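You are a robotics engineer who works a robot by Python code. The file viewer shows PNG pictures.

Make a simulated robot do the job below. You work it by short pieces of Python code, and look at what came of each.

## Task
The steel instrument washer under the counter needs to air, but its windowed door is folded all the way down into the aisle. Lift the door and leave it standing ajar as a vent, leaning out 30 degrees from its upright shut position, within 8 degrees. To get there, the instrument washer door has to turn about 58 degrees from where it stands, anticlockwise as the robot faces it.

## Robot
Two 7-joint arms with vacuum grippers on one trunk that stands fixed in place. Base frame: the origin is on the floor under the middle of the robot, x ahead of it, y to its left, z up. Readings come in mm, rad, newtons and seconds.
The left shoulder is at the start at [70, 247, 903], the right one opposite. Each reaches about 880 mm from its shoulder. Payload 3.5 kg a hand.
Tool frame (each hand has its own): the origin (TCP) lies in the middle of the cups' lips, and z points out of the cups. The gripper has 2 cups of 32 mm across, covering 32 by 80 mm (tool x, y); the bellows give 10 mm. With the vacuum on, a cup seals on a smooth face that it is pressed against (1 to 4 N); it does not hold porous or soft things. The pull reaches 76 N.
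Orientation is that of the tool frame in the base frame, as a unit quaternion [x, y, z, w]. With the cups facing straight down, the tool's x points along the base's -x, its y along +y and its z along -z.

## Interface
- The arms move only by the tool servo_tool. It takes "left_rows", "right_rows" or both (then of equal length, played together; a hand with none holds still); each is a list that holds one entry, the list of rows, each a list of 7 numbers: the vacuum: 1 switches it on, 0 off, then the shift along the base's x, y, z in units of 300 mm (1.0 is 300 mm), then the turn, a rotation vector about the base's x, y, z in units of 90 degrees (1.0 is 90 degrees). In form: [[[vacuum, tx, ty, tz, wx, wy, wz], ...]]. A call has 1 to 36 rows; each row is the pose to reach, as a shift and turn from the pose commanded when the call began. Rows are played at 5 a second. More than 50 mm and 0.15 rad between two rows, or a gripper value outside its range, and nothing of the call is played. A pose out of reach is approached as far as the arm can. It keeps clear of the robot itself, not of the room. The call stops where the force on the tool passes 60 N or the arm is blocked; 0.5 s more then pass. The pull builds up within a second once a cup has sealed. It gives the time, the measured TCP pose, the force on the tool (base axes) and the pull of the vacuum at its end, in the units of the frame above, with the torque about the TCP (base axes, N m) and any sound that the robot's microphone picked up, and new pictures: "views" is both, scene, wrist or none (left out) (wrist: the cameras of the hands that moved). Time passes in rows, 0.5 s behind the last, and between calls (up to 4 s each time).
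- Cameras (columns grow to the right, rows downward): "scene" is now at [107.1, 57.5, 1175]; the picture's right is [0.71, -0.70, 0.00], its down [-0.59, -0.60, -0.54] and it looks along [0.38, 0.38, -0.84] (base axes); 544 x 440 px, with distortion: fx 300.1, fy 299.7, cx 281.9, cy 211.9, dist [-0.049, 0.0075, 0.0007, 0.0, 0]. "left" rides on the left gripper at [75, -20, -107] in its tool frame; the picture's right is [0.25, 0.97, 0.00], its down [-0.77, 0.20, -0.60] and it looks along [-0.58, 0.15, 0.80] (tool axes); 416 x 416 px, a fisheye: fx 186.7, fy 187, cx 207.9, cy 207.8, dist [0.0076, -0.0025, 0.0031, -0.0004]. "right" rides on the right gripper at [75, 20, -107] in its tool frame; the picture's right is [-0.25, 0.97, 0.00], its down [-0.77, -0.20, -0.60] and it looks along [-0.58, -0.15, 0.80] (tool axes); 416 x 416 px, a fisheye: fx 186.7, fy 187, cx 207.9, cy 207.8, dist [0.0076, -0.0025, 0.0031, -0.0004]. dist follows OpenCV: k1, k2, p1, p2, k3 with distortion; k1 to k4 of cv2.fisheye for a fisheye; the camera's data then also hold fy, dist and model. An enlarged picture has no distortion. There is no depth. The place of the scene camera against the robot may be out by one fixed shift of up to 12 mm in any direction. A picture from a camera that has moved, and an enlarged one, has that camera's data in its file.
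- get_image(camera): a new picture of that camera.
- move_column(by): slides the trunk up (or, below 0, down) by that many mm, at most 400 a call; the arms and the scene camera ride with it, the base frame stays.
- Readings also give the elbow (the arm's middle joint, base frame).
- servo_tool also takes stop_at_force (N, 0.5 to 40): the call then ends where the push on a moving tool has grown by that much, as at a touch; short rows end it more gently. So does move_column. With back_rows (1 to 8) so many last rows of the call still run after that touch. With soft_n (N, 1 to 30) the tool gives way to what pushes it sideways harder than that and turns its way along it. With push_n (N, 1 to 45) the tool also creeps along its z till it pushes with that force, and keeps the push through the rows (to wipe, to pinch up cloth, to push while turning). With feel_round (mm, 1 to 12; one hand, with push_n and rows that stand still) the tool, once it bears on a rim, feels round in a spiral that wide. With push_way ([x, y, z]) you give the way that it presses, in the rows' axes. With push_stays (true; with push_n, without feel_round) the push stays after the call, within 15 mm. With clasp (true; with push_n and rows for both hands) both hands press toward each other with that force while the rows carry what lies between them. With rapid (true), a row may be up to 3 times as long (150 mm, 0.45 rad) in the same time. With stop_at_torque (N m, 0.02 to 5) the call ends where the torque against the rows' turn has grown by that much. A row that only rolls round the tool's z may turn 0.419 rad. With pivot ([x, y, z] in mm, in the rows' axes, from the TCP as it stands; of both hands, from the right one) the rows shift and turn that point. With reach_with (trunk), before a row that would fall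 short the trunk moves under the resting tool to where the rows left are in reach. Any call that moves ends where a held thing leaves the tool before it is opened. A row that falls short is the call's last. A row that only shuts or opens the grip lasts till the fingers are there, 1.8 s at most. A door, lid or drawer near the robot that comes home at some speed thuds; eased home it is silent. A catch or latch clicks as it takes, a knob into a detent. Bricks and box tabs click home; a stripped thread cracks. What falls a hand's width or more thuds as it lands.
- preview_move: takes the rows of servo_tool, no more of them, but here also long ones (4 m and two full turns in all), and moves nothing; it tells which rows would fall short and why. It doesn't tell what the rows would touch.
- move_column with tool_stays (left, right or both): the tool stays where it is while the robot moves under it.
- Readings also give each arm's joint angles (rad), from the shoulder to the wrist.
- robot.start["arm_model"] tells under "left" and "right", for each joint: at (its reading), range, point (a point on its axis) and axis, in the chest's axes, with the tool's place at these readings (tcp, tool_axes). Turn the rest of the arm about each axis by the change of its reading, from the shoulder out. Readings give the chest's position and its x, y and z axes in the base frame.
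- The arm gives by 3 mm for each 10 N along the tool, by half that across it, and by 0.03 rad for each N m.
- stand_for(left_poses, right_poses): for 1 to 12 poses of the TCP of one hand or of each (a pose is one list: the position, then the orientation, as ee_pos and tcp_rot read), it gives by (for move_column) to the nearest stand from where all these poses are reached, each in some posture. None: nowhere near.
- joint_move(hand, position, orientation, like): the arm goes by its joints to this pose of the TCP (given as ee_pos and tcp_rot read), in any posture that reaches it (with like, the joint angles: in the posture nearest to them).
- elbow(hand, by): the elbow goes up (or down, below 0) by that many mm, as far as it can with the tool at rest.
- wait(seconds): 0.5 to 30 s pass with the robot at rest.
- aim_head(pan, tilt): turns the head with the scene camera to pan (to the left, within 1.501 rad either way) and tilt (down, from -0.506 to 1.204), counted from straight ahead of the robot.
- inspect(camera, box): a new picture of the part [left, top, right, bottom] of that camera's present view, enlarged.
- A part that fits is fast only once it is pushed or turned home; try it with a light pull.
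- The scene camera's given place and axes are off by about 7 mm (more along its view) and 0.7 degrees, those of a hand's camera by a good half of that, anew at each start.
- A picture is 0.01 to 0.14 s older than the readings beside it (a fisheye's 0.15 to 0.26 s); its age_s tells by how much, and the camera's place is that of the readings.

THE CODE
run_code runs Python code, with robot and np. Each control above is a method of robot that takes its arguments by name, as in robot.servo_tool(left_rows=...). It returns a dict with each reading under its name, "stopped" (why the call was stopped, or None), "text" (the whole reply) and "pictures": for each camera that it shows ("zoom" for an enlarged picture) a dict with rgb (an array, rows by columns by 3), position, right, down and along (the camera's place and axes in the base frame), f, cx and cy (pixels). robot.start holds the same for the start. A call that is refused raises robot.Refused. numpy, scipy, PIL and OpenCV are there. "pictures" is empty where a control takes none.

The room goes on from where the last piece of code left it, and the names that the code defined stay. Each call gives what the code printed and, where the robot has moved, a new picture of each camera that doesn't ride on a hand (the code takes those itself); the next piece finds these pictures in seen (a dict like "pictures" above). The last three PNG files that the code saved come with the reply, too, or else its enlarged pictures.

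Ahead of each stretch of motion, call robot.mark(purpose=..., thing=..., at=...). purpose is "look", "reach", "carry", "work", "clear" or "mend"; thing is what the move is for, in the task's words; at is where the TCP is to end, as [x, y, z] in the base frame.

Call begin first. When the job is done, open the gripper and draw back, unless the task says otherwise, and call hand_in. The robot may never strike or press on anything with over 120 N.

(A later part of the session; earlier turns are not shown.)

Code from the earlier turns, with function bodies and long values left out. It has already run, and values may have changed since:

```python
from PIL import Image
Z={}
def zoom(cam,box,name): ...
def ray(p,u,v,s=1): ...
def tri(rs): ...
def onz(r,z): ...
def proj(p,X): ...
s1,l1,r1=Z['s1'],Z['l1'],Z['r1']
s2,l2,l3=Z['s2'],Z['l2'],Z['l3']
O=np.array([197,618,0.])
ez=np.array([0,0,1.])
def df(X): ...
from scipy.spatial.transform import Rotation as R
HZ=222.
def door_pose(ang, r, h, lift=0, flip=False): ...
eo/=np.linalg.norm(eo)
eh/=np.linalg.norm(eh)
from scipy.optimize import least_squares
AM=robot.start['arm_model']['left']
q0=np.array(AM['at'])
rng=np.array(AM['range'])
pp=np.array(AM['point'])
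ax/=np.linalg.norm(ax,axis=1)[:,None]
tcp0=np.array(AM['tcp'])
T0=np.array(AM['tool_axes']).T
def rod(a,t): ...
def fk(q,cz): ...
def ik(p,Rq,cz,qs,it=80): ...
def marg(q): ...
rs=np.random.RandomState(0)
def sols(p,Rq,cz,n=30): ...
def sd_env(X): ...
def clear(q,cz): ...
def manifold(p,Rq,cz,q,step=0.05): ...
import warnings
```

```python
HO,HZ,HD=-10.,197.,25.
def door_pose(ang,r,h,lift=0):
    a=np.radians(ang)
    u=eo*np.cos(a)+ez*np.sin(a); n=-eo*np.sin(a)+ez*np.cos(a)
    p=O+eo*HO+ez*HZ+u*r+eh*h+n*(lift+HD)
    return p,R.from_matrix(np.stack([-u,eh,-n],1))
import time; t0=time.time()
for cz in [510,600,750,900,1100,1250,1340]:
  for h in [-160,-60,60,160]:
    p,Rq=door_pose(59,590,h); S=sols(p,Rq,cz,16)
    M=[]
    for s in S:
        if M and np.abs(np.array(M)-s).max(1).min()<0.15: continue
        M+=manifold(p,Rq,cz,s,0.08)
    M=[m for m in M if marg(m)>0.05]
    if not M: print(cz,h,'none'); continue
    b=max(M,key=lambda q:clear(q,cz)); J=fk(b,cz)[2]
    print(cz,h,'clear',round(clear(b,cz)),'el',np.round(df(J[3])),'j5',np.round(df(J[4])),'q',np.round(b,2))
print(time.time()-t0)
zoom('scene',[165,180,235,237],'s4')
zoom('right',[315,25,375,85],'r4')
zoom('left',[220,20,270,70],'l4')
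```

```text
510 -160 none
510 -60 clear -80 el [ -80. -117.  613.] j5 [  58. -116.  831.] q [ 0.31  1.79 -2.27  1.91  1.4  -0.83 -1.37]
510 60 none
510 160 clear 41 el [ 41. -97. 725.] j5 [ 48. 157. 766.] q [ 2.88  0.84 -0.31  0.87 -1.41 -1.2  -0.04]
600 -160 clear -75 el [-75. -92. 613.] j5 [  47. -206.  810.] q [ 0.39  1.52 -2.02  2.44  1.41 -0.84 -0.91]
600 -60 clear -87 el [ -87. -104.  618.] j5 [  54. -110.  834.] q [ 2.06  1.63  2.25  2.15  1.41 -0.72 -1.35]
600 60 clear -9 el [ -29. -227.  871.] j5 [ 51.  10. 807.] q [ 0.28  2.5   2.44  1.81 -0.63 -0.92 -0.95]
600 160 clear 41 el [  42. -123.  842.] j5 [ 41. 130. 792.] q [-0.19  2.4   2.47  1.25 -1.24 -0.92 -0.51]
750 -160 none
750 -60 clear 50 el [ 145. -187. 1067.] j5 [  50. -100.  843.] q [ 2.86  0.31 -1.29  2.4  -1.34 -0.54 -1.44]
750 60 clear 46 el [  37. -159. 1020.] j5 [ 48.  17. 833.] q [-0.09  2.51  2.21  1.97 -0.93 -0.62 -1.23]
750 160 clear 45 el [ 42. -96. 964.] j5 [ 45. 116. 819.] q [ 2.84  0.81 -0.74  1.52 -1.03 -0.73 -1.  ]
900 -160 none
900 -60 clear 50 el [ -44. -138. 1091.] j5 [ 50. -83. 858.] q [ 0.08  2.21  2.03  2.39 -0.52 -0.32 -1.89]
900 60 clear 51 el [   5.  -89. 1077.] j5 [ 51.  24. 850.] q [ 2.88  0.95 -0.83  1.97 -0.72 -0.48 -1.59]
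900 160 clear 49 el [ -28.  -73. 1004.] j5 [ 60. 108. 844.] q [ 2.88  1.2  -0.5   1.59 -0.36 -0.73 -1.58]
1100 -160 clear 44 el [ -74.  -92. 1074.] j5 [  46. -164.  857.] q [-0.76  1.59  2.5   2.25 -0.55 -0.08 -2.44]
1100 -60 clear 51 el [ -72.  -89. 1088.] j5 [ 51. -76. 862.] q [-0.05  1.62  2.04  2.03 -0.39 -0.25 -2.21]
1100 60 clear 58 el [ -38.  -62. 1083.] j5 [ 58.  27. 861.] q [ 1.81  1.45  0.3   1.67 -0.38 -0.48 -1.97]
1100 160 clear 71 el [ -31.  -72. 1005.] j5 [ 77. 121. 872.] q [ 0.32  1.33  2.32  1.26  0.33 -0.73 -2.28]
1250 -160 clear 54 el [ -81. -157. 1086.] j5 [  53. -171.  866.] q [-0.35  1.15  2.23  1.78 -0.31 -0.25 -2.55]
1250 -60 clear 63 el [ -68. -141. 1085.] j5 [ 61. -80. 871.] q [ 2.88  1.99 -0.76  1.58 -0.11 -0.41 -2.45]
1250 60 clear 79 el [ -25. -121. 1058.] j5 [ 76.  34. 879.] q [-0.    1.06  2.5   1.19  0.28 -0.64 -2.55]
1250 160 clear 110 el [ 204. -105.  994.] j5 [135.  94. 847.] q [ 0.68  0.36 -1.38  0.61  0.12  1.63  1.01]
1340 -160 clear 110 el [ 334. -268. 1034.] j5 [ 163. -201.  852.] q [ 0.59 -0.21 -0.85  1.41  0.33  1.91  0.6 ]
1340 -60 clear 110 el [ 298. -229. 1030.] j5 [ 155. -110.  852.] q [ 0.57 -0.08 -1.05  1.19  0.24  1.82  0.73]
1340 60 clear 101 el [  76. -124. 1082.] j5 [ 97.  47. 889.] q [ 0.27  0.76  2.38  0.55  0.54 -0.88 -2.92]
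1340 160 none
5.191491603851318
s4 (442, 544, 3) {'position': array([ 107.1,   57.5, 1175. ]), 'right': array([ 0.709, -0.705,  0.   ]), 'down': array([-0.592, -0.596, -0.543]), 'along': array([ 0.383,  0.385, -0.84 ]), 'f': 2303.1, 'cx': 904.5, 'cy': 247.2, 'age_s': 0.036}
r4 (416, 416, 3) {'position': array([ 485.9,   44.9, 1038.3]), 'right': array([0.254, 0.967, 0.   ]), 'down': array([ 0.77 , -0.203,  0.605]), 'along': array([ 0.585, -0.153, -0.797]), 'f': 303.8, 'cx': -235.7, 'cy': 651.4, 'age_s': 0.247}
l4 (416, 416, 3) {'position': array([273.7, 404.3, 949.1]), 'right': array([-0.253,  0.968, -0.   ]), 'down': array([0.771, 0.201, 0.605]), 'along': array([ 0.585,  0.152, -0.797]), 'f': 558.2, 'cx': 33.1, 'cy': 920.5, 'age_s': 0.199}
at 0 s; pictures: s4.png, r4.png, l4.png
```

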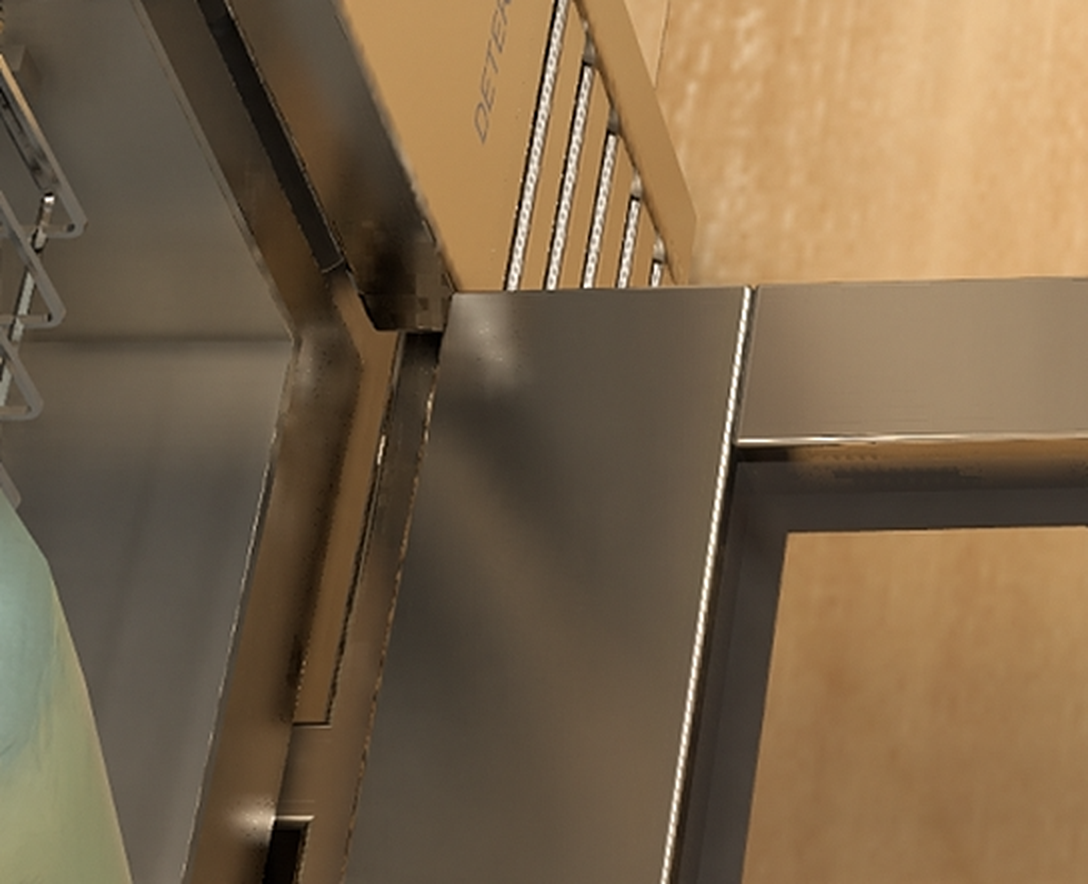

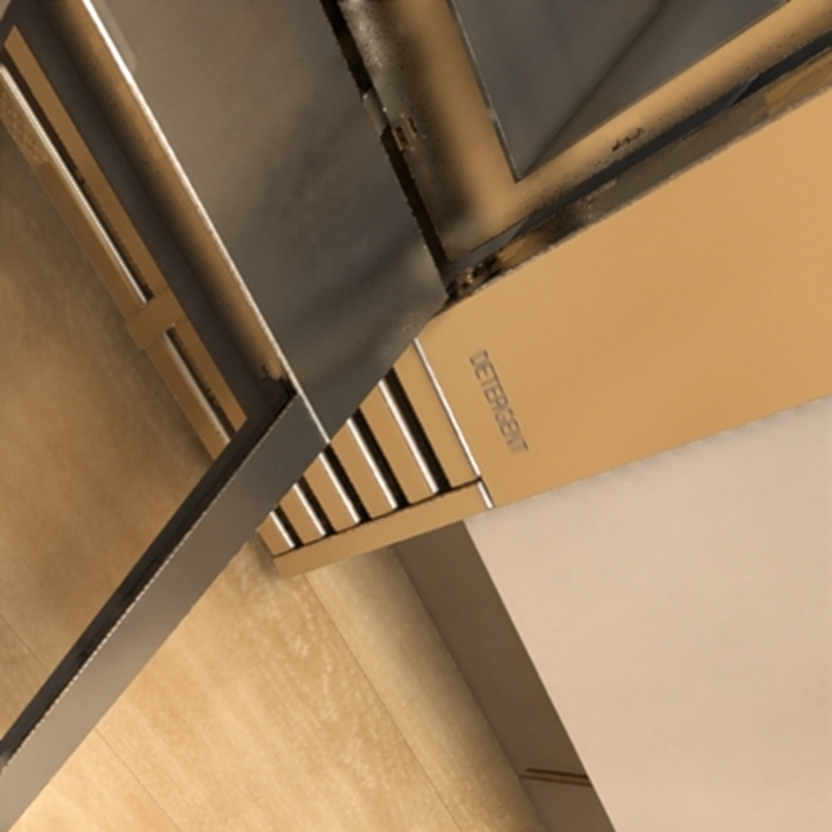

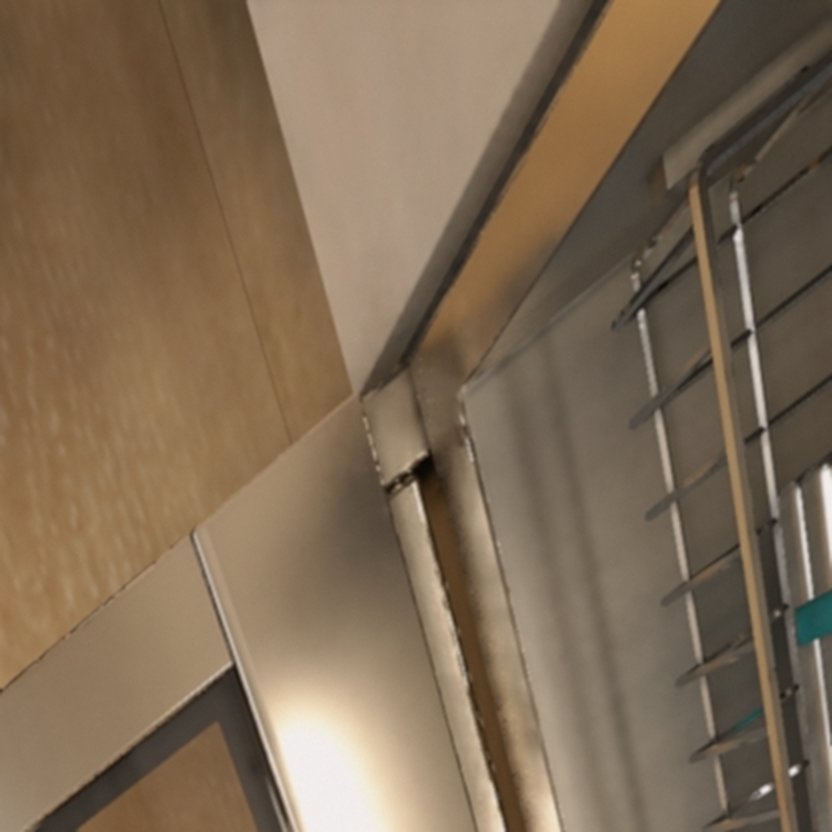

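```python
s3,s4,r4,l4=Z['s3'],Z['s4'],Z['r4'],Z['l4']
obs=[('free_near','s',s1,990,731),('free_near','r',r1,48,508),('free_near','l',l1,289,314),
('free_far','s',s1,899,195),('free_far','r',r1,223,634),
('hinge_far','s',s4,453,292),('hinge_far','r',r4,447,300),('hinge_far','l',l2,160,690),
('hinge_near','l',l4,361,394),('seamh_near','l',l4,194,532),
('seam_far','s',s1,795,197),('seam_far','r',r1,253,594),('seam_near','s',s1,857,735),('seam_near','r',r1,75,452),
('seamh_far','s',s4,752,287),('seamh_far','r',r4,328,443),
('floor','s',s4,696,215),('floor','r',r4,283,578),
('top_fr','s',s3,879,30),('top_fr','l',l3,726,556),
('pan_tr','s',s3,914,123),('pan_tr','l',l3,699,527),('pan_tl','s',s3,814,326),('pan_tl','l',l3,738,468),
('pan_bl','s',s2,505,570),('pan_bl','l',l2,293,772),('det_br','r',r4,492,507),('det_br','s',s4,568,-5)]
def model(v):
    ox,oy,yaw,zf,L,W,a,b,hr,zt,zp,zb,zd,T=v[:14]
    e1=np.array([np.cos(yaw),np.sin(yaw),0]); e2=np.array([-np.sin(yaw),np.cos(yaw),0]); o=np.array([ox,oy,0]); el=np.radians(2)
    u=e1*np.cos(el)+ez*np.sin(el)
    D=lambda r,h:o+ez*zf+u*r+e2*h
    F=lambda h,z:o+e2*h+ez*z+e1*T
    return dict(free_near=D(L,-W),free_far=D(L,W),hinge_far=D(0,W),hinge_near=D(0,-W),seamh_near=D(a,-W),seamh_far=D(a,W),seam_far=D(L-b,W),seam_near=D(L-b,-W),
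     floor=F(hr,0),top_fr=F(hr,zt),pan_tr=F(hr,zp),pan_tl=F(W+4,zp),pan_bl=F(W+4,zb),det_br=F(hr,zd))
ci={'s':0,'l':1,'r':2}
def res(v):
    Mo=model(v); out=[]
    for k,c,p,u_,v_ in obs[:-1]:
        o,d=ray(p,u_,v_,2); e=v[14+6*ci[c]:20+6*ci[c]]
        o=o+e[:3]; d=R.from_rotvec(e[3:]).apply(d); w=Mo[k]-o; w/=np.linalg.norm(w)
        out+=list((w-d)/0.002)
    for c,(sp,sr) in zip('slr',[(7,.008),(3,.005),(3,.005)]):
        e=v[14+6*ci[c]:20+6*ci[c]]; out+=list(e[:3]/sp)+list(e[3:]/sr)
    out.append(v[13]/5)
    return np.array(out)
v0=np.r_[197,618,-0.774,222,605,210,80,80,390,852,812,560,180,0,np.zeros(18)]
fit=least_squares(res,v0,x_scale=np.r_[1,1,.001,np.ones(11),np.tile([1,1,1,.001,.001,.001],3)])
sd=np.sqrt(np.diag(np.linalg.inv(fit.jac.T@fit.jac)))
for n,a,b in zip('ox,oy,yaw,zf,L,W,a,b,hr,zt,zp,zb,zd,T'.split(','),fit.x,sd): print(n,round(a,3),round(b,3))
print(fit.x[14:].reshape(3,6)); print(np.round(np.linalg.norm(fit.fun[:3*(len(obs)-1)].reshape(-1,3),axis=1),1))
```

```text
ox 197.654 3.149
oy 632.911 3.878
yaw -0.783 0.004
zf 210.141 3.431
L 624.369 3.064
W 213.432 1.106
a 76.222 1.6
b 84.539 1.4
hr 390.017 2.427
zt 849.288 2.563
zp 812.913 2.281
zb 549.717 2.758
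zd 188.248 4.448
T -0.328 1.834
[[-2.879  0.004  5.472 -0.004 -0.    -0.008]
 [ 0.41   2.201 -5.54   0.01   0.006  0.001]
 [ 0.119 -2.202  2.975 -0.009 -0.006  0.004]]
[0.7 1.3 0.4 0.3 1.7 0.6 1.3 1.9 0.8 1.  0.6 3.5 0.1 1.3 0.2 1.  1.  0.9
 0.4 1.1 0.6 2.9 1.  1.1 0.4 1.2 1.2]
at 0 s; pictures: none, as the robot has not moved
```

```python
O=np.array([197.7,632.9,0]); yaw=-0.783
eo=np.array([np.cos(yaw),np.sin(yaw),0]); eh=np.array([-np.sin(yaw),np.cos(yaw),0])
HO,HZ,HD=0.,189.,28.
def allm(p,Rq,cz,n=16):
    M=[]
    for s in sols(p,Rq,cz,n):
        if M and np.abs(np.array(M)-s).max(1).min()<0.15: continue
        M+=manifold(p,Rq,cz,s,0.08)
    return M
for h in [-120,-60,0,60,120]:
    for a,czs in [(2,[750,800,850,900]),(30,[800,900,1100,1200]),(42,[800,900,1200,1300,1340]),(60,[1200,1250,1300,1340])]:
        for cz in czs:
            p,Rq=door_pose(a,592,h)
            M=[m for m in allm(p,Rq,cz) if abs(m[2])<1.9]
            if not M: print(h,a,cz,'none'); continue
            b=max(M,key=lambda q:min(clear(q,cz),100)/100*3+min(marg(q),.5)); J=fk(b,cz)[2]
            print(h,a,cz,'clear',round(clear(b,cz)),'m',round(marg(b),2),'el',np.round(df(J[3])),'q',np.round(b,2))
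```

```text
-120 2 750 clear 182 m 0.51 el [371. -77. 647.] q [ 1.31  0.27  1.11  1.27  0.96  0.1  -1.33]
-120 2 800 clear 182 m 0.51 el [ 412. -107.  700.] q [ 1.35  0.11  0.72  1.17  0.64 -0.09 -1.15]
-120 2 850 clear 182 m 0.51 el [ 398. -129.  687.] q [ 1.15  0.11  0.91  0.91  0.74 -0.04 -1.39]
-120 2 900 clear 187 m 0.4 el [ 401. -190.  676.] q [ 0.92 -0.01  1.21  0.44  0.81  0.   -1.79]
-120 30 800 clear 128 m 0.29 el [128. -18. 721.] q [ 1.16  0.99  1.88  2.23  1.16  0.39 -1.29]
-120 30 900 clear 116 m 0.45 el [116. -40. 761.] q [ 0.88  0.96  1.88  2.06  0.91  0.52 -1.62]
-120 30 1100 clear 228 m 0.97 el [213. -45. 939.] q [ 1.05  0.68  0.99  1.54  0.08  0.33 -1.75]
-120 30 1200 clear 367 m 0.52 el [ 361. -126. 1000.] q [ 1.06  0.12  0.06  1.07 -0.44  0.31 -0.99]
-120 42 800 clear 131 m 0.0 el [ 73. -84. 996.] q [ 2.73  0.87 -0.07  2.51  0.02  0.2  -1.38]
-120 42 900 clear 187 m 0.12 el [ 377.  -89. 1022.] q [ 1.99  0.11 -0.6   2.39 -1.29  0.39 -1.59]
-120 42 1200 clear 253 m 0.51 el [ 316.  -67. 1050.] q [ 1.21  0.32 -0.08  1.51 -0.96  0.52 -1.43]
-120 42 1300 clear 273 m 0.52 el [ 326. -145. 1056.] q [ 0.89  0.12 -0.32  0.99 -0.9   0.64 -0.94]
-120 42 1340 clear 278 m 0.51 el [ 301. -176. 1059.] q [ 0.74  0.1  -0.4   0.7  -0.79  0.63 -0.71]
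-120 60 1200 clear 51 m 0.63 el [ -58. -119. 1095.] q [-0.06  1.36  1.89  1.84 -0.47 -0.29 -2.37]
-120 60 1250 clear 54 m 0.62 el [ -47. -132. 1101.] q [-0.05  1.23  1.88  1.66 -0.45 -0.35 -2.38]
-120 60 1300 clear 107 m 0.0 el [ 345. -266.  996.] q [ 0.59 -0.2  -1.06  1.48  0.03  2.01  0.51]
-120 60 1340 clear 107 m 0.11 el [ 321. -264. 1025.] q [ 0.53 -0.15 -1.07  1.3  -0.01  1.9   0.45]
-60 2 750 clear 182 m 0.5 el [419. -98. 709.] q [ 1.53  0.1   0.48  1.21  0.47 -0.27 -1.04]
-60 2 800 clear 182 m 0.51 el [ 371. -100.  648.] q [ 1.16  0.23  1.23  0.87  0.95  0.05 -1.66]
-60 2 850 clear 182 m 0.5 el [ 394. -143.  663.] q [ 1.06  0.1   1.16  0.57  0.86 -0.08 -1.75]
-60 2 900 clear 187 m 0.3 el [ 406. -195.  676.] q [ 0.98 -0.1   0.09  0.34  0.13 -0.61 -0.83]
-60 30 800 clear 112 m 0.44 el [112. -15. 756.] q [ 1.34  1.06  1.66  2.07  1.    0.24 -1.46]
-60 30 900 clear 187 m 0.53 el [388. -87. 997.] q [ 1.93  0.13 -0.2   1.93 -0.58  0.29 -1.04]
-60 30 1100 clear 253 m 1.05 el [231. -38. 960.] q [ 1.15  0.65  0.83  1.4   0.02  0.16 -1.66]
-60 30 1200 clear 219 m 0.69 el [ 205. -128.  931.] q [ 0.58  0.52  1.74  0.9   0.31  0.03 -2.31]
-60 42 800 clear 182 m 0.2 el [ 362. -142. 1017.] q [ 2.28  0.02 -0.8   2.32 -1.27  0.08 -1.3 ]
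-60 42 900 clear 187 m 0.3 el [ 339.  -75. 1043.] q [ 2.07  0.22 -0.57  2.21 -1.13  0.26 -1.43]
-60 42 1200 clear 194 m 1.04 el [ 128.  -50. 1036.] q [ 0.91  0.89  0.99  1.45 -0.27  0.04 -1.96]
-60 42 1300 clear 284 m 0.51 el [ 318. -151. 1045.] q [ 0.84  0.11 -0.59  0.77 -0.88  0.69 -0.6 ]
-60 42 1340 clear 234 m 0.5 el [ 202. -158. 1047.] q [ 0.55  0.45  1.04  0.54 -0.46 -0.29 -1.74]
-60 60 1200 clear 55 m 0.71 el [ -48. -109. 1098.] q [ 0.08  1.36  1.85  1.7  -0.4  -0.39 -2.26]
-60 60 1250 clear 58 m 0.7 el [ -35. -119. 1103.] q [ 0.07  1.23  1.86  1.52 -0.4  -0.45 -2.28]
-60 60 1300 clear 107 m 0.06 el [ 323. -239.  995.] q [ 0.58 -0.11 -1.19  1.34 -0.06  1.95  0.54]
-60 60 1340 clear 107 m 0.18 el [ 241. -201. 1026.] q [ 0.47  0.12 -1.46  0.8  -1.28  1.82 -0.5 ]
0 2 750 clear 182 m 0.51 el [413. -96. 693.] q [ 1.49  0.11  0.42  1.    0.42 -0.42 -1.12]
0 2 800 clear 182 m 0.5 el [ 407. -113.  677.] q [ 1.29  0.1   0.58  0.73  0.55 -0.43 -1.31]
0 2 850 clear 182 m 0.38 el [ 408. -158.  664.] q [ 1.11 -0.02  0.2   0.41  0.21 -0.65 -0.99]
0 2 900 none
0 30 800 clear 182 m 0.54 el [ 358. -106.  976.] q [ 2.17  0.14 -0.32  1.91 -0.64  0.02 -0.97]
0 30 900 clear 187 m 0.73 el [276. -28. 981.] q [ 1.93  0.51  0.13  1.78 -0.2   0.06 -1.25]
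0 30 1100 clear 166 m 0.68 el [164. -82. 880.] q [ 0.67  0.72  1.89  1.17  0.54  0.12 -2.28]
0 30 1200 clear 306 m 0.55 el [ 287. -116.  963.] q [ 0.89  0.34  0.57  0.58 -0.27 -0.23 -1.33]
0 42 800 clear 182 m 0.4 el [ 304. -115. 1028.] q [ 2.36  0.2  -0.68  2.11 -1.06 -0.03 -1.2 ]
0 42 900 clear 187 m 0.49 el [ 287.  -56. 1052.] q [ 2.13  0.37 -0.49  2.02 -0.94  0.1  -1.34]
0 42 1200 clear 251 m 0.51 el [ 294.  -58. 1051.] q [ 1.2   0.38 -0.17  1.14 -0.95  0.28 -1.14]
0 42 1300 clear 223 m 0.56 el [ 166. -134. 1026.] q [ 0.48  0.59  1.84  0.68  0.17 -0.4  -2.45]
0 42 1340 none
0 60 1200 clear 60 m 0.7 el [ -37. -102. 1092.] q [ 0.19  1.34  1.87  1.54 -0.32 -0.5  -2.19]
0 60 1250 clear 107 m 0.0 el [ 324. -207.  961.] q [ 0.66 -0.05 -1.26  1.37  0.01  2.01  0.72]
0 60 1300 clear 107 m 0.14 el [ 295. -203. 1000.] q [ 0.6   0.01 -1.22  1.15  0.01  1.87  0.67]
0 60 1340 clear 107 m 0.43 el [ 212. -150. 1054.] q [ 0.57  0.29 -1.27  0.58 -1.04  1.57 -0.3 ]
60 2 750 clear 182 m 0.5 el [ 409. -102.  656.] q [ 1.39  0.1   0.36  0.68  0.38 -0.64 -1.19]
60 2 800 clear 182 m 0.24 el [ 395. -138.  622.] q [ 1.14  0.03  0.04  0.28 -0.01 -0.84 -0.82]
60 2 850 none
60 2 900 none
60 30 800 clear 182 m 0.5 el [376. -99. 944.] q [ 2.07  0.1  -0.49  1.68 -0.83 -0.06 -0.85]
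60 30 900 clear 187 m 0.93 el [239. -14. 956.] q [ 1.87  0.64  0.28  1.59 -0.06 -0.13 -1.35]
60 30 1100 clear 206 m 0.72 el [203. -70. 895.] q [ 0.81  0.66  1.75  0.9   0.55 -0.09 -2.29]
60 30 1200 none
60 42 800 clear 182 m 0.52 el [ 265.  -90. 1016.] q [ 2.36  0.34 -0.6   1.9  -0.95 -0.16 -1.13]
60 42 900 clear 122 m 0.66 el [ 60. -33. 967.] q [ 2.18  1.14  0.34  1.85  0.14 -0.18 -1.68]
60 42 1200 clear 216 m 0.99 el [ 164.  -46. 1034.] q [ 0.98  0.79  0.92  1.02 -0.29 -0.29 -1.76]
60 42 1300 none
60 42 1340 none
60 60 1200 clear 66 m 0.72 el [ -19.  -93. 1079.] q [ 0.32  1.28  1.85  1.33 -0.24 -0.64 -2.14]
60 60 1250 clear 107 m 0.1 el [ 292. -171.  968.] q [ 0.67  0.08 -1.32  1.14  0.01  1.91  0.8 ]
60 60 1300 clear 107 m 0.44 el [ 203. -119. 1039.] q [ 0.64  0.38 -1.35  0.51 -1.02  1.57 -0.17]
60 60 1340 clear 107 m 0.47 el [ 199. -147. 1055.] q [ 0.55  0.32 -1.25  0.51 -0.24  1.54  0.49]
120 2 750 none
120 2 800 none
120 2 850 none
120 2 900 none
120 30 800 clear 146 m 0.69 el [146.  -7. 810.] q [ 1.66  0.97  1.2   1.44  0.77 -0.23 -1.79]
120 30 900 clear 156 m 0.52 el [156. -23. 792.] q [ 1.08  0.89  1.89  1.23  0.95 -0.02 -2.15]
120 30 1100 clear 275 m 0.5 el [277. -70. 918.] q [ 1.06  0.46  0.69  0.54 -0.14 -0.5  -1.45]
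120 30 1200 none
120 42 800 clear 161 m 0.5 el [136. -57. 979.] q [ 2.46  0.76 -0.17  1.71 -0.32 -0.43 -1.32]
120 42 900 clear 187 m 0.55 el [ 256.  -33. 1015.] q [ 2.05  0.5  -0.44  1.55 -0.92 -0.17 -1.11]
120 42 1200 clear 294 m 0.51 el [ 304. -127.  960.] q [ 0.81  0.14 -1.57  0.55 -0.54  1.14  0.55]
120 42 1300 none
120 42 1340 none
120 60 1200 clear 107 m 0.11 el [214. -94. 967.] q [ 0.72  0.41 -1.79  0.6  -1.34  1.9  -0.22]
120 60 1250 clear 103 m 0.42 el [ 171. -133.  976.] q [ 0.54  0.42 -1.26  0.46  0.96  1.58  1.72]
120 60 1300 clear 107 m 0.28 el [ 165. -118. 1040.] q [ 0.58  0.46 -1.31  0.31 -0.01  1.47  0.8 ]
120 60 1340 none
at 0 s; pictures: none, as the robot has not moved
```

```python
from scipy.spatial.transform import Slerp
pL=np.array(robot.start['left_ee_pos']); RL=R.from_quat(robot.start['left_tcp_rot'])
for cz,h in [(830,0),(860,-40),(780,50),(700,130)]:
    q=q0.copy(); p0=pL+ez*(cz-902.5); p1,R1=door_pose(2,598,h)
    sl=Slerp([0,1],R.concatenate([RL,R1]))
    for t in np.linspace(0,1,30): q,ok=ik(p0*(1-t)+p1*t,sl(t),cz,q)
    print('cz,h',cz,h)
    for a in np.arange(2,61,1):
        q,ok=ik(*door_pose(a,598,h),cz,q)
        if a in (2,20,40,50,55,57,60):
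            J=fk(q,cz)[2]; print(' ',a,ok,round(clear(q,cz)),np.round(df(J[3])),np.round(df(J[4])),np.round(q,2))
def rows_from(p0,R0,poses,vac):
    return [[[float(vac if np.isscalar(vac) else vac[i]),*map(float,(p-p0)/300),*map(float,(Rq*R0.inv()).as_rotvec()/(np.pi/2))] for i,(p,Rq) in enumerate(poses)]]
r=robot.preview_move(left_rows=rows_from(pL,RL,[door_pose(2,598,0,60)]+[door_pose(a,598,0) for a in [2,10,20,30,40,50,55,58,60]],0))
print(r)
```

```text
cz,h 830 0
  2 True 182 [ 426. -149.  678.] [551. -24. 491.] [ 1.22 -0.07 -0.14  0.59 -0.16 -0.6  -0.58]
  20 True 182 [ 420. -106.  903.] [459.  -2. 670.] [ 1.86  0.03 -0.18  1.57 -0.42 -0.04 -0.77]
  40 True 182 [ 272.  -89. 1042.] [268.  -0. 800.] [ 2.34  0.34 -0.45  2.08 -0.77 -0.   -1.23]
  50 True 158 [ 172. -103. 1076.] [158. -15. 834.] [ 2.6   0.51 -0.73  2.18 -0.93 -0.19 -1.43]
  55 True 103 [ 126. -117. 1084.] [103. -25. 844.] [ 2.72  0.58 -0.89  2.19 -1.01 -0.33 -1.49]
  57 True 81 [ 108. -123. 1085.] [ 81. -29. 846.] [ 2.77  0.6  -0.96  2.18 -1.04 -0.39 -1.5 ]
  60 True 49 [  83. -132. 1085.] [ 49. -35. 848.] [ 2.84  0.64 -1.07  2.16 -1.1  -0.47 -1.5 ]
cz,h 860 -40
  2 True 182 [ 432. -168.  694.] [554. -60. 494.] [ 1.17 -0.12 -0.14  0.61 -0.12 -0.53 -0.55]
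  20 True 182 [ 437. -119.  915.] [465. -36. 673.] [ 1.81 -0.03 -0.15  1.63 -0.4   0.07 -0.75]
  40 True 182 [ 291.  -82. 1053.] [271. -29. 801.] [ 2.26  0.32 -0.42  2.18 -0.81  0.14 -1.31]
  50 True 158 [ 184.  -89. 1090.] [158. -46. 837.] [ 2.51  0.51 -0.72  2.31 -0.97 -0.08 -1.57]
  55 True 103 [ 136. -102. 1100.] [103. -59. 848.] [ 2.64  0.59 -0.92  2.32 -1.04 -0.24 -1.65]
  57 True 82 [ 119. -108. 1103.] [ 82. -64. 851.] [ 2.69  0.61 -1.    2.32 -1.08 -0.31 -1.67]
  60 True 50 [  94. -116. 1104.] [ 50. -71. 854.] [ 2.76  0.65 -1.11  2.3  -1.13 -0.41 -1.68]
cz,h 780 50
  2 True 182 [ 419. -126.  655.] [547.  22. 486.] [ 1.3  -0.01 -0.14  0.57 -0.2  -0.69 -0.61]
  20 True 182 [396. -94. 880.] [451.  39. 666.] [ 1.94  0.09 -0.2   1.49 -0.44 -0.21 -0.78]
  40 True 182 [ 246.  -99. 1013.] [264.  36. 794.] [ 2.44  0.37 -0.47  1.93 -0.74 -0.2  -1.13]
  50 True 155 [ 151. -120. 1041.] [156.  24. 827.] [ 2.7   0.52 -0.71  2.01 -0.88 -0.36 -1.25]
  55 True 102 [ 105. -134. 1045.] [102.  16. 835.] [ 2.83  0.59 -0.84  2.   -0.96 -0.47 -1.28]
  57 True 80 [  88. -140. 1044.] [ 80.  13. 837.] [ 2.88  0.61 -0.9   1.99 -0.99 -0.51 -1.28]
  60 True 48 [  62. -149. 1041.] [ 48.   9. 837.] [ 2.96  0.65 -0.98  1.97 -1.05 -0.59 -1.27]
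cz,h 700 130
  2 False 182 [ 391. -112.  554.] [544.  75. 464.] [ 1.24  0.09  0.06  0.14  0.   -1.07 -0.89]
  20 False 182 [332. -39. 678.] [477. 175. 679.] [ 1.54  0.27 -1.16  0.03 -1.46 -0.09  0.43]
  40 False 182 [311. -32. 659.] [366. 220. 649.] [ 1.48  0.49  1.16  0.03 -1.47 -2.01  0.01]
  50 True 149 [ 231. -101.  939.] [149. 112. 819.] [ 2.45  0.37 -0.95  1.52 -1.47 -0.35 -0.75]
  55 True 93 [ 169. -106.  949.] [ 93. 106. 823.] [ 2.59  0.5  -0.95  1.51 -1.47 -0.46 -0.76]
  57 True 71 [ 143. -109.  949.] [ 71. 104. 823.] [ 2.65  0.55 -0.95  1.5  -1.47 -0.51 -0.76]
  60 True 38 [ 105. -114.  946.] [ 38. 101. 821.] [ 2.75  0.63 -0.96  1.47 -1.47 -0.59 -0.74]
{'stopped': None, 'text': 'left hand would fall short: row 2 (row 2: the arm is stretched; short by 44.0 mm and 0.0 rad; another posture of the arm reaches the last pose; with reach_with the robot looks for a place from which the rows are in reach)', 'left hand would fall short': 'row 2 (row 2: the arm is stretched; short by 44.0 mm and 0.0 rad; another posture of the arm reaches the last pose; with reach_with the robot looks for a place from which the rows are in reach)', 'pictures': {}}
at 0 s; pictures: scene
```

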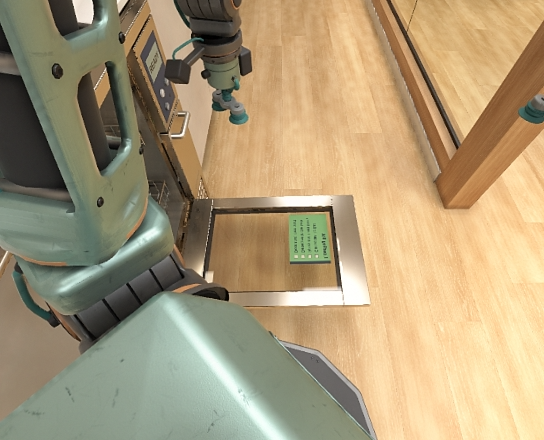

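```python
GH,GR=-20.,596.
def st(r):
    global pL,RL,qL,CZ
    pL=np.array(r['left_ee_pos']);RL=R.from_quat(r['left_tcp_rot']);qL=np.array(r['left_joint angles']);CZ=r['chest position'][2]
    F=np.array(r['left_wrist_force'])
    print('t',r['time_s'],'stop',r['stopped'],'p',pL,'df',df(pL),'F(o,h,z)',np.array([F@eo,F@eh,F[2]]),'M',r['left_moment'],'pull',r['left_pull'])
    print('   q',qL,'elbow',df(r['left_elbow']),'cz',CZ,'clear',round(clear(qL,CZ)),{k:v for k,v in r.items() if 'sound' in k or 'hear' in k})
def ease(n): t=np.arange(1,n+1)/n; return (1-np.cos(np.pi*t))/2
def line(p0,R0,p1,R1,n):
    sl=Slerp([0,1],R.concatenate([R0,R1])); return [(p0*(1-t)+p1*t,sl(min(t,1))) for t in ease(n)]
p1,R1=door_pose(2,GR,GH,45)
robot.mark(purpose='reach',thing='instrument washer door',at=[float(x) for x in p1])
r=robot.move_column(by=-80); st(r)
rows=rows_from(pL,RL,line(pL,RL,p1,R1,22),0)
pv=robot.preview_move(left_rows=rows); print(pv['text'])
if not any('short' in k for k in pv):
    r=robot.servo_tool(left_rows=rows,views='wrist'); st(r); print(r['text'])
    im=Image.fromarray(r['pictures']['left']['rgb']); im.resize((832,832),Image.LANCZOS).save('left.png')
```

```text
t 1.5 stop None p [348.3 425.  762.1] df [253.4   -41.125 762.1  ] F(o,h,z) [-0.637 -0.352  0.8  ] M [-0.01, 0.0, -0.01] pull 0.1
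   q [ 2.96  -0.023 -0.674  2.253 -0.178 -0.75  -0.541] elbow [ 234.696 -292.104 1172.   ] cz 824.1 clear 182 {}
every row is in reach
t 6.2 stop None p [603.4 199.4 281.6] df [593.355 -21.081 281.6  ] F(o,h,z) [ 0.848 -0.143  0.6  ] M [0.02, -0.01, 0.02] pull 0.0
   q [ 1.459 -0.147 -0.195  0.99  -0.215 -0.433 -0.515] elbow [ 461.38  -150.872  754.2  ] cz 823.5 clear 182 {}
time_s: 6.2
left_ee_pos: [603.4, 199.4, 281.6]
left_tcp_rot: [0.379, 0.925, -0.006, 0.015]
left_wrist_force: [0.5, -0.7, 0.6]
left_moment: [0.02, -0.01, 0.02]
left_pull: 0.0
left_joint angles: [1.459, -0.147, -0.195, 0.99, -0.215, -0.433, -0.515]
left_elbow: [418.3, 200.5, 754.2]
right_ee_pos: [561.6, 24.6, 851.4]
right_tcp_rot: [0.0, 1.0, 0.0, 0.0]
right_wrist_force: [0.1, 0.7, 0.4]
right_moment: [-0.03, 0.03, 0.01]
right_pull: 0.0
right_joint angles: [2.538, -0.26, 0.618, 1.162, 0.616, -1.297, 0.049]
right_elbow: [283.5, -136.7, 1090.2]
left joints allow a turn about the tool's z of: [3.491, -5.411]
trunk travel left (down, up): [-319.0, 521.0]
chest position: [1.2, 0.4, 823.5]
chest axes: [[1.0, 0.0, -0.0002], [0.0, 1.0, -0.0001], [0.0002, 0.0001, 1.0]]
head pan, tilt: [0.789, 0.997]
at 6 s; pictures: scene, left.png
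```

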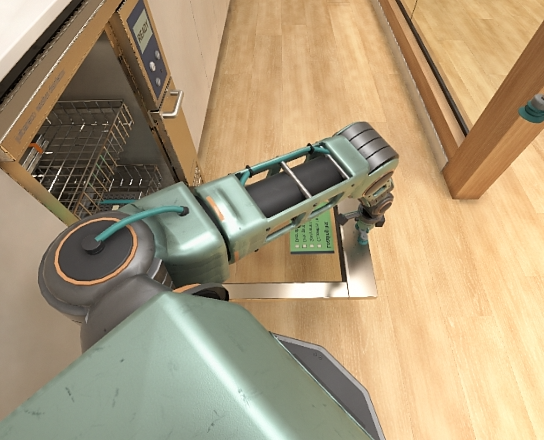

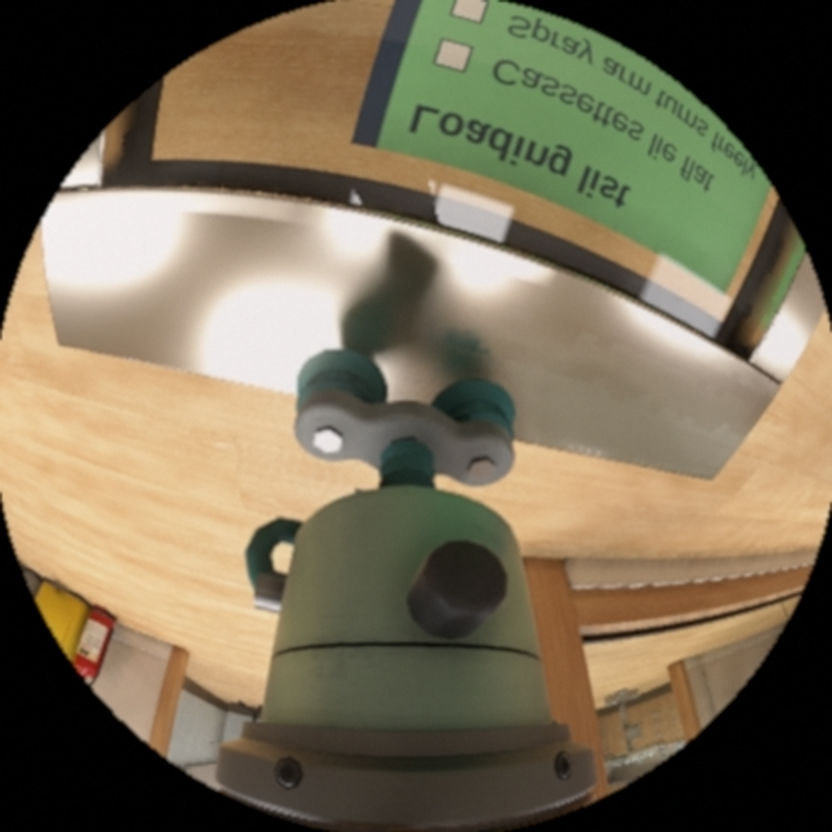

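```python
w1=robot.get_image(camera='left')['pictures']['left']
for z in [225,232,240]:
    print(z,[np.round(df(onz(ray(w1,u,v,2),z)),1) for u,v in [(59,344),(713,478),(781,383),(752,358),(102,187)]])
zoom('scene',[0,0,220,200],'s5')
zoom('scene',[290,170,410,310],'s6')
```

```text
225 [array([ 645.8, -262.3,  225. ]), array([640.6, 254.8, 225. ]), array([539.4, 246.4, 225. ]), array([536.1, 192.5, 225. ]), array([ 540.5, -200.9,  225. ])]
232 [array([ 640.2, -252.8,  232. ]), array([635.2, 242.1, 232. ]), array([538.3, 234.1, 232. ]), array([535.2, 182.5, 232. ]), array([ 539.4, -194.1,  232. ])]
240 [array([ 633.8, -242. ,  240. ]), array([629.1, 227.6, 240. ]), array([537.2, 220. , 240. ]), array([534.2, 171. , 240. ]), array([ 538.2, -186.2,  240. ])]
s5 (442, 544, 3) {'position': array([ 107.2,   57.5, 1094.8]), 'right': array([ 0.709, -0.705, -0.   ]), 'down': array([-0.592, -0.596, -0.543]), 'along': array([ 0.382,  0.385, -0.84 ]), 'f': 619.4, 'cx': 620.9, 'cy': 466.1, 'age_s': 0.05}
s6 (442, 544, 3) {'position': array([ 107.2,   57.5, 1094.8]), 'right': array([ 0.709, -0.705, -0.   ]), 'down': array([-0.592, -0.596, -0.543]), 'along': array([ 0.382,  0.385, -0.84 ]), 'f': 934.2, 'cx': 57.2, 'cy': 131.8, 'age_s': 0.05}
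at 6 s; pictures: s5.png, s6.png
```

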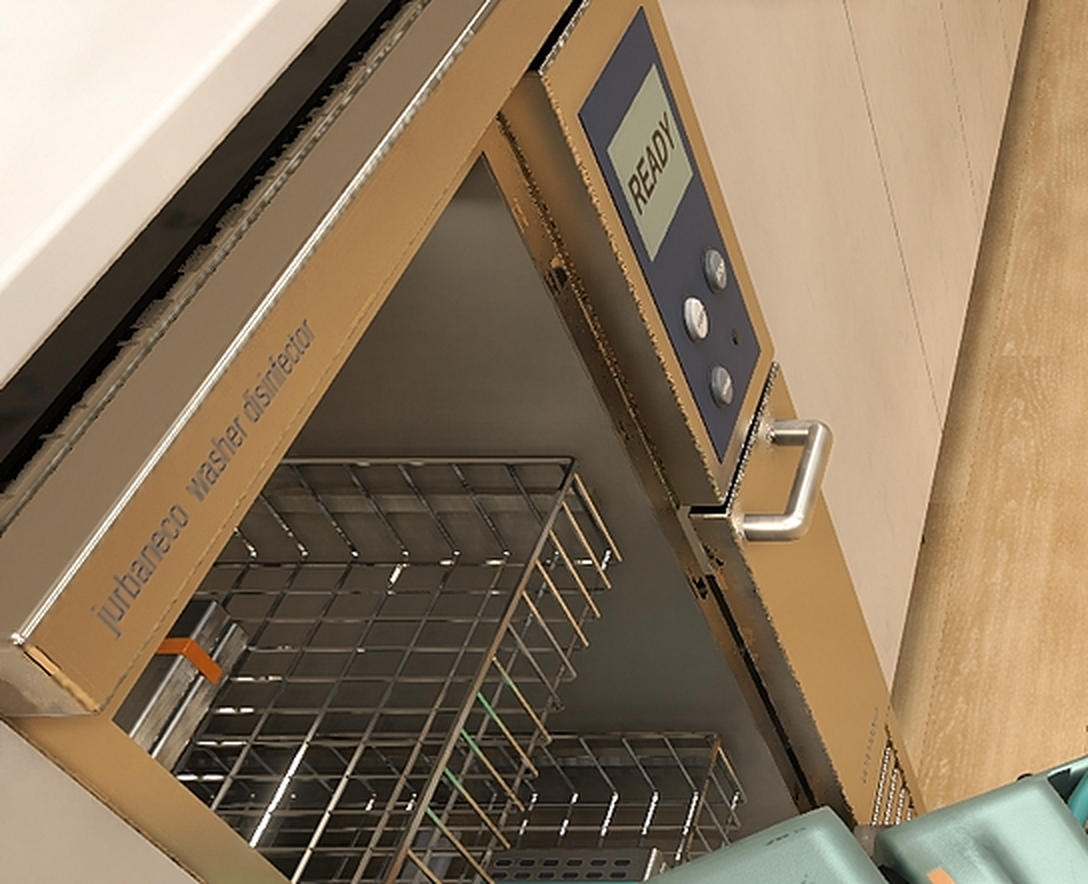

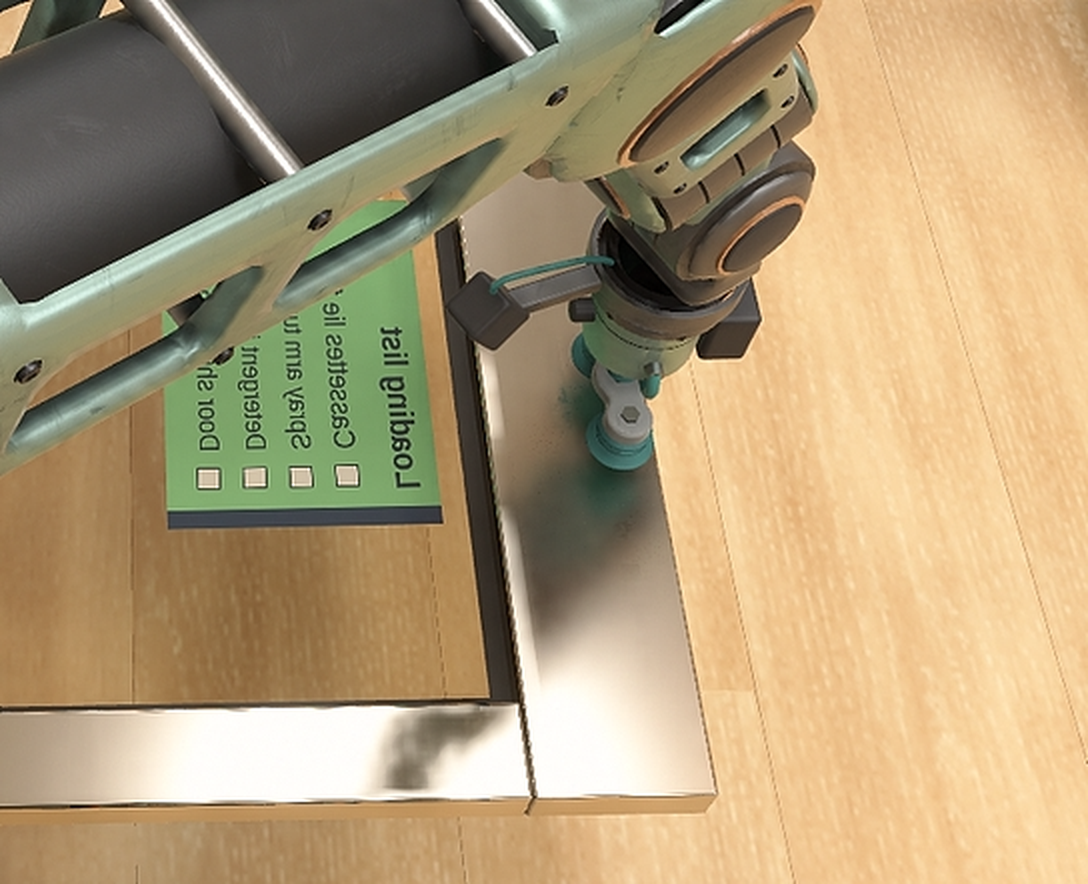

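```python
s5,s6=Z['s5'],Z['s6']
obs=obs[:27]+[('free_near','w',w1,59,344),('free_far','w',w1,713,478),('seam_far','w',w1,781,383),
 ('free_near','s',s6,717,795),('seam_near','s',s6,533,798),('pan_tl','s',s5,540,72),('pan_bl','s',s5,725,508),('top_fl','s',s5,22,642),('top_flb','s',s5,100,712),
 ('cupA','s',s6,620,441),('cupB','s',s2,795,511)]
cupA=pL+RL.apply([0,-24,0]); cupB=np.array([347.4,425.2-24,839.9])
ci={'s':0,'l':1,'r':2,'w':3}
def model(v):
    ox,oy,yaw,zf,L,W,a,b,hr,zt,zp,zb,zd,T=v[:14]
    e1=np.array([np.cos(yaw),np.sin(yaw),0]); e2=np.array([-np.sin(yaw),np.cos(yaw),0]); o=np.array([ox,oy,0]); el=np.radians(v[-1])
    u=e1*np.cos(el)+ez*np.sin(el)
    D=lambda r,h:o+ez*zf+u*r+e2*h
    F=lambda h,z:o+e2*h+ez*z+e1*T
    return dict(free_near=D(L,-W),free_far=D(L,W),hinge_far=D(0,W),hinge_near=D(0,-W),seamh_near=D(a,-W),seamh_far=D(a,W),seam_far=D(L-b,W),seam_near=D(L-b,-W),
     floor=F(hr,0),top_fr=F(hr,zt),pan_tr=F(hr,zp),pan_tl=F(W+4,zp),pan_bl=F(W+4,zb),det_br=F(hr,zd),top_fl=F(-W-3,zt),top_flb=F(-W-3,zp+3),cupA=cupA,cupB=cupB)
def res(v):
    Mo=model(v); out=[]
    for k,c,p,u_,v_ in obs:
        o,d=ray(p,u_,v_,2); e=v[14+6*ci[c]:20+6*ci[c]]
        o=o+e[:3]; d=R.from_rotvec(e[3:]).apply(d); w=Mo[k]-o; w/=np.linalg.norm(w)
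        out+=list((w-d)/(0.01 if k=='floor' else 0.004 if (c=='w' or k.startswith('top') or k.startswith('pan')) else 0.002))
    for c,(sp,sr) in zip('slrw',[(7,.008),(3,.005),(3,.005),(3,.005)]):
        e=v[14+6*ci[c]:20+6*ci[c]]; out+=list(e[:3]/sp)+list(e[3:]/sr)
    out.append(v[13]/10); out.append((v[-1]-2)/0.5)
    return np.array(out)
v0=np.r_[197,618,-0.774,222,605,210,80,80,390,852,812,560,180,0,np.zeros(24),2]
fit=least_squares(res,v0,x_scale=np.r_[1,1,.001,np.ones(11),np.tile([1,1,1,.001,.001,.001],4),.1],loss='soft_l1')
sd=np.sqrt(np.diag(np.linalg.inv(fit.jac.T@fit.jac)))
for n,a,b in zip('ox,oy,yaw,zf,L,W,a,b,hr,zt,zp,zb,zd,T'.split(','),fit.x,sd): print(n,round(a,3),round(b,3))
print(fit.x[14:-1].reshape(4,6),fit.x[-1]); print(np.round(np.linalg.norm(fit.fun[:3*len(obs)].reshape(-1,3),axis=1),1))
for k,x in model(fit.x).items(): print(k,np.round(df(x),1))
```

```text
ox 200.69 2.592
oy 622.326 3.242
yaw -0.783 0.004
zf 240.006 4.674
L 607.229 3.674
W 206.913 1.379
a 74.206 1.774
b 81.997 1.175
hr 381.708 4.429
zt 856.69 2.475
zp 822.835 2.28
zb 567.58 3.707
zd 213.306 6.697
T -2.221 2.653
[[ 0.196  3.635  3.963 -0.002 -0.003 -0.008]
 [ 0.039  0.634  0.472  0.008  0.004  0.002]
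 [-1.193 -0.388  2.074 -0.004 -0.001  0.004]
 [ 1.334  2.254 -0.687  0.008 -0.003 -0.003]] 1.5638813021051858
[0.5 0.8 0.2 0.5 2.3 0.6 0.7 1.8 0.4 0.4 0.6 4.  0.4 0.8 0.5 0.5 1.4 1.5
 0.5 0.2 0.3 2.3 0.6 0.3 0.3 0.9 0.7 0.5 0.5 0.7 0.4 0.4 0.3 0.4 0.4 1.
 0.1 0.5]
free_near [ 616.5 -212.4  256.6]
free_far [616.6 201.4 256.6]
hinge_far [  9.6 201.5 240. ]
hinge_near [   9.5 -212.3  240. ]
seamh_near [  83.7 -212.3  242. ]
seamh_far [ 83.8 201.5 242. ]
seam_far [534.7 201.4 254.3]
seam_near [ 534.6 -212.4  254.3]
floor [  7.4 376.3   0. ]
top_fr [  7.4 376.3 856.7]
pan_tr [  7.4 376.3 822.8]
pan_tl [  7.4 205.5 822.8]
pan_bl [  7.4 205.5 567.6]
det_br [  7.4 376.3 213.3]
top_fl [   7.3 -215.3  856.7]
top_flb [   7.3 -215.3  825.8]
cupA [593.5 -45.1 281.6]
cupB [269.6 -58.6 839.9]
at 6 s; pictures: none, as the robot has not moved
```

```python
HO,HZ,HD=8.,212.,26.
tgt=pL-eo*1.5+ez*(250-pL[2])
robot.mark(purpose='reach',thing='instrument washer door',at=[float(tgt[0]),float(tgt[1]),255.])
d=tgt-pL
rows=[[[1,*map(float,d*t/300),0,0,0] for t in [0.16,0.32,0.48,0.62,0.74,0.83,0.92,1.0]]]
r=robot.servo_tool(left_rows=rows,stop_at_force=3.5,views='wrist'); st(r)
im=Image.fromarray(r['pictures']['left']['rgb']); im.resize((832,832),Image.LANCZOS).save('left.png')
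```

```text
t 7.9 stop stopped in row 6 (left hand): the force on the tool changed by as much as was asked; the commanded pose now lies on the row's line, as far along as the tool got p [602.4 200.8 259.4] df [591.659 -20.794 259.4  ] F(o,h,z) [1.344 0.35  0.2  ] M [-0.06, -0.04, 0.01] pull 75.8
   q [ 1.389 -0.134 -0.197  0.908 -0.209 -0.443 -0.52 ] elbow [ 454.387 -147.956  729.2  ] cz 823.5 clear 182 {}
at 8 s; pictures: scene, left.png
```

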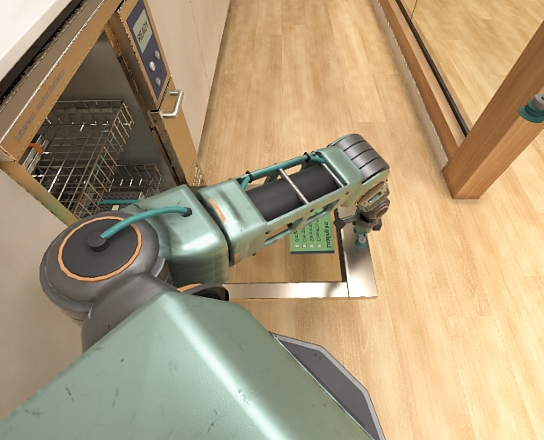

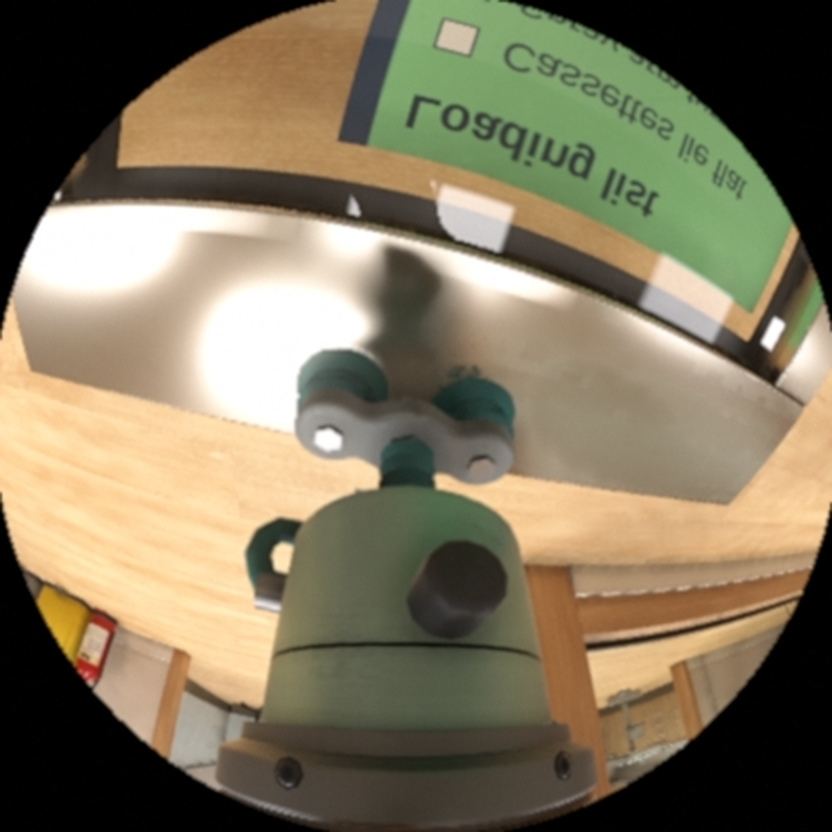

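```python
pG,RG=pL.copy(),RL; wG=r['pictures']['left']
HZ=214.
log=[]
def arc(deg,n,shift=np.zeros(3),go=True):
    H=O+eo*HO+ez*HZ+eh*df(pL)[1]
    end=H+R.from_rotvec(-eh*np.radians(deg)).apply(pL-H)+shift
    poses=[(H+R.from_rotvec(-eh*np.radians(deg*t)).apply(pL-H)+shift*t,R.from_rotvec(-eh*np.radians(deg*t))*RL) for t in ease(n)]
    rows=rows_from(pL,RL,poses,1)
    pv=robot.preview_move(left_rows=rows); print(pv['text'],df(end))
    if not go or any('short' in k for k in pv): return
    robot.mark(purpose='work',thing='instrument washer door',at=[float(x) for x in end])
    r=robot.servo_tool(left_rows=rows,views='wrist'); st(r); rep(r)
    im=Image.fromarray(r['pictures']['left']['rgb']); im.resize((832,832),Image.LANCZOS).save('left.png')
    return r
def rep(r):
    d=df(pL)-[HO,0,HZ]; g=df(pG)-[HO,0,HZ]
    a=np.degrees(np.arctan2(d[2],d[0])-np.arctan2(g[2],g[0]))
    print('   turned',round(a,1),'radius',round(np.hypot(d[0],d[2]),1),round(np.hypot(g[0],g[2]),1),'tool turn',np.degrees((RL*RG.inv()).as_rotvec()@np.stack([eo,-eh,ez],1)),'F tool',RL.inv().apply(r['left_wrist_force']),'M tool',RL.inv().apply(r['left_moment']))
    log.append((pL.copy(),RL,np.array(r['left_wrist_force'])))
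r=arc(24,16)
```

```text
every row is in reach [522.733 -20.794 492.87 ]
t 11.3 stop None p [551.3 250.1 493.1] df [520.662 -21.896 493.1  ] F(o,h,z) [ -5.803  -2.107 -17.1  ] M [0.08, -0.4, -0.09] pull 75.3
   q [ 2.091  0.033 -0.267  1.878 -0.565  0.077 -0.873] elbow [ 399.301 -119.398  971.8  ] cz 823.3 clear 182 {}
   turned 24.1 radius 583.7 585.4 tool turn [ 0.334 23.886  0.152] F tool [12.677 -2.201 12.844] M tool [-0.266 -0.229  0.227]
at 11 s; pictures: scene, left.png
```

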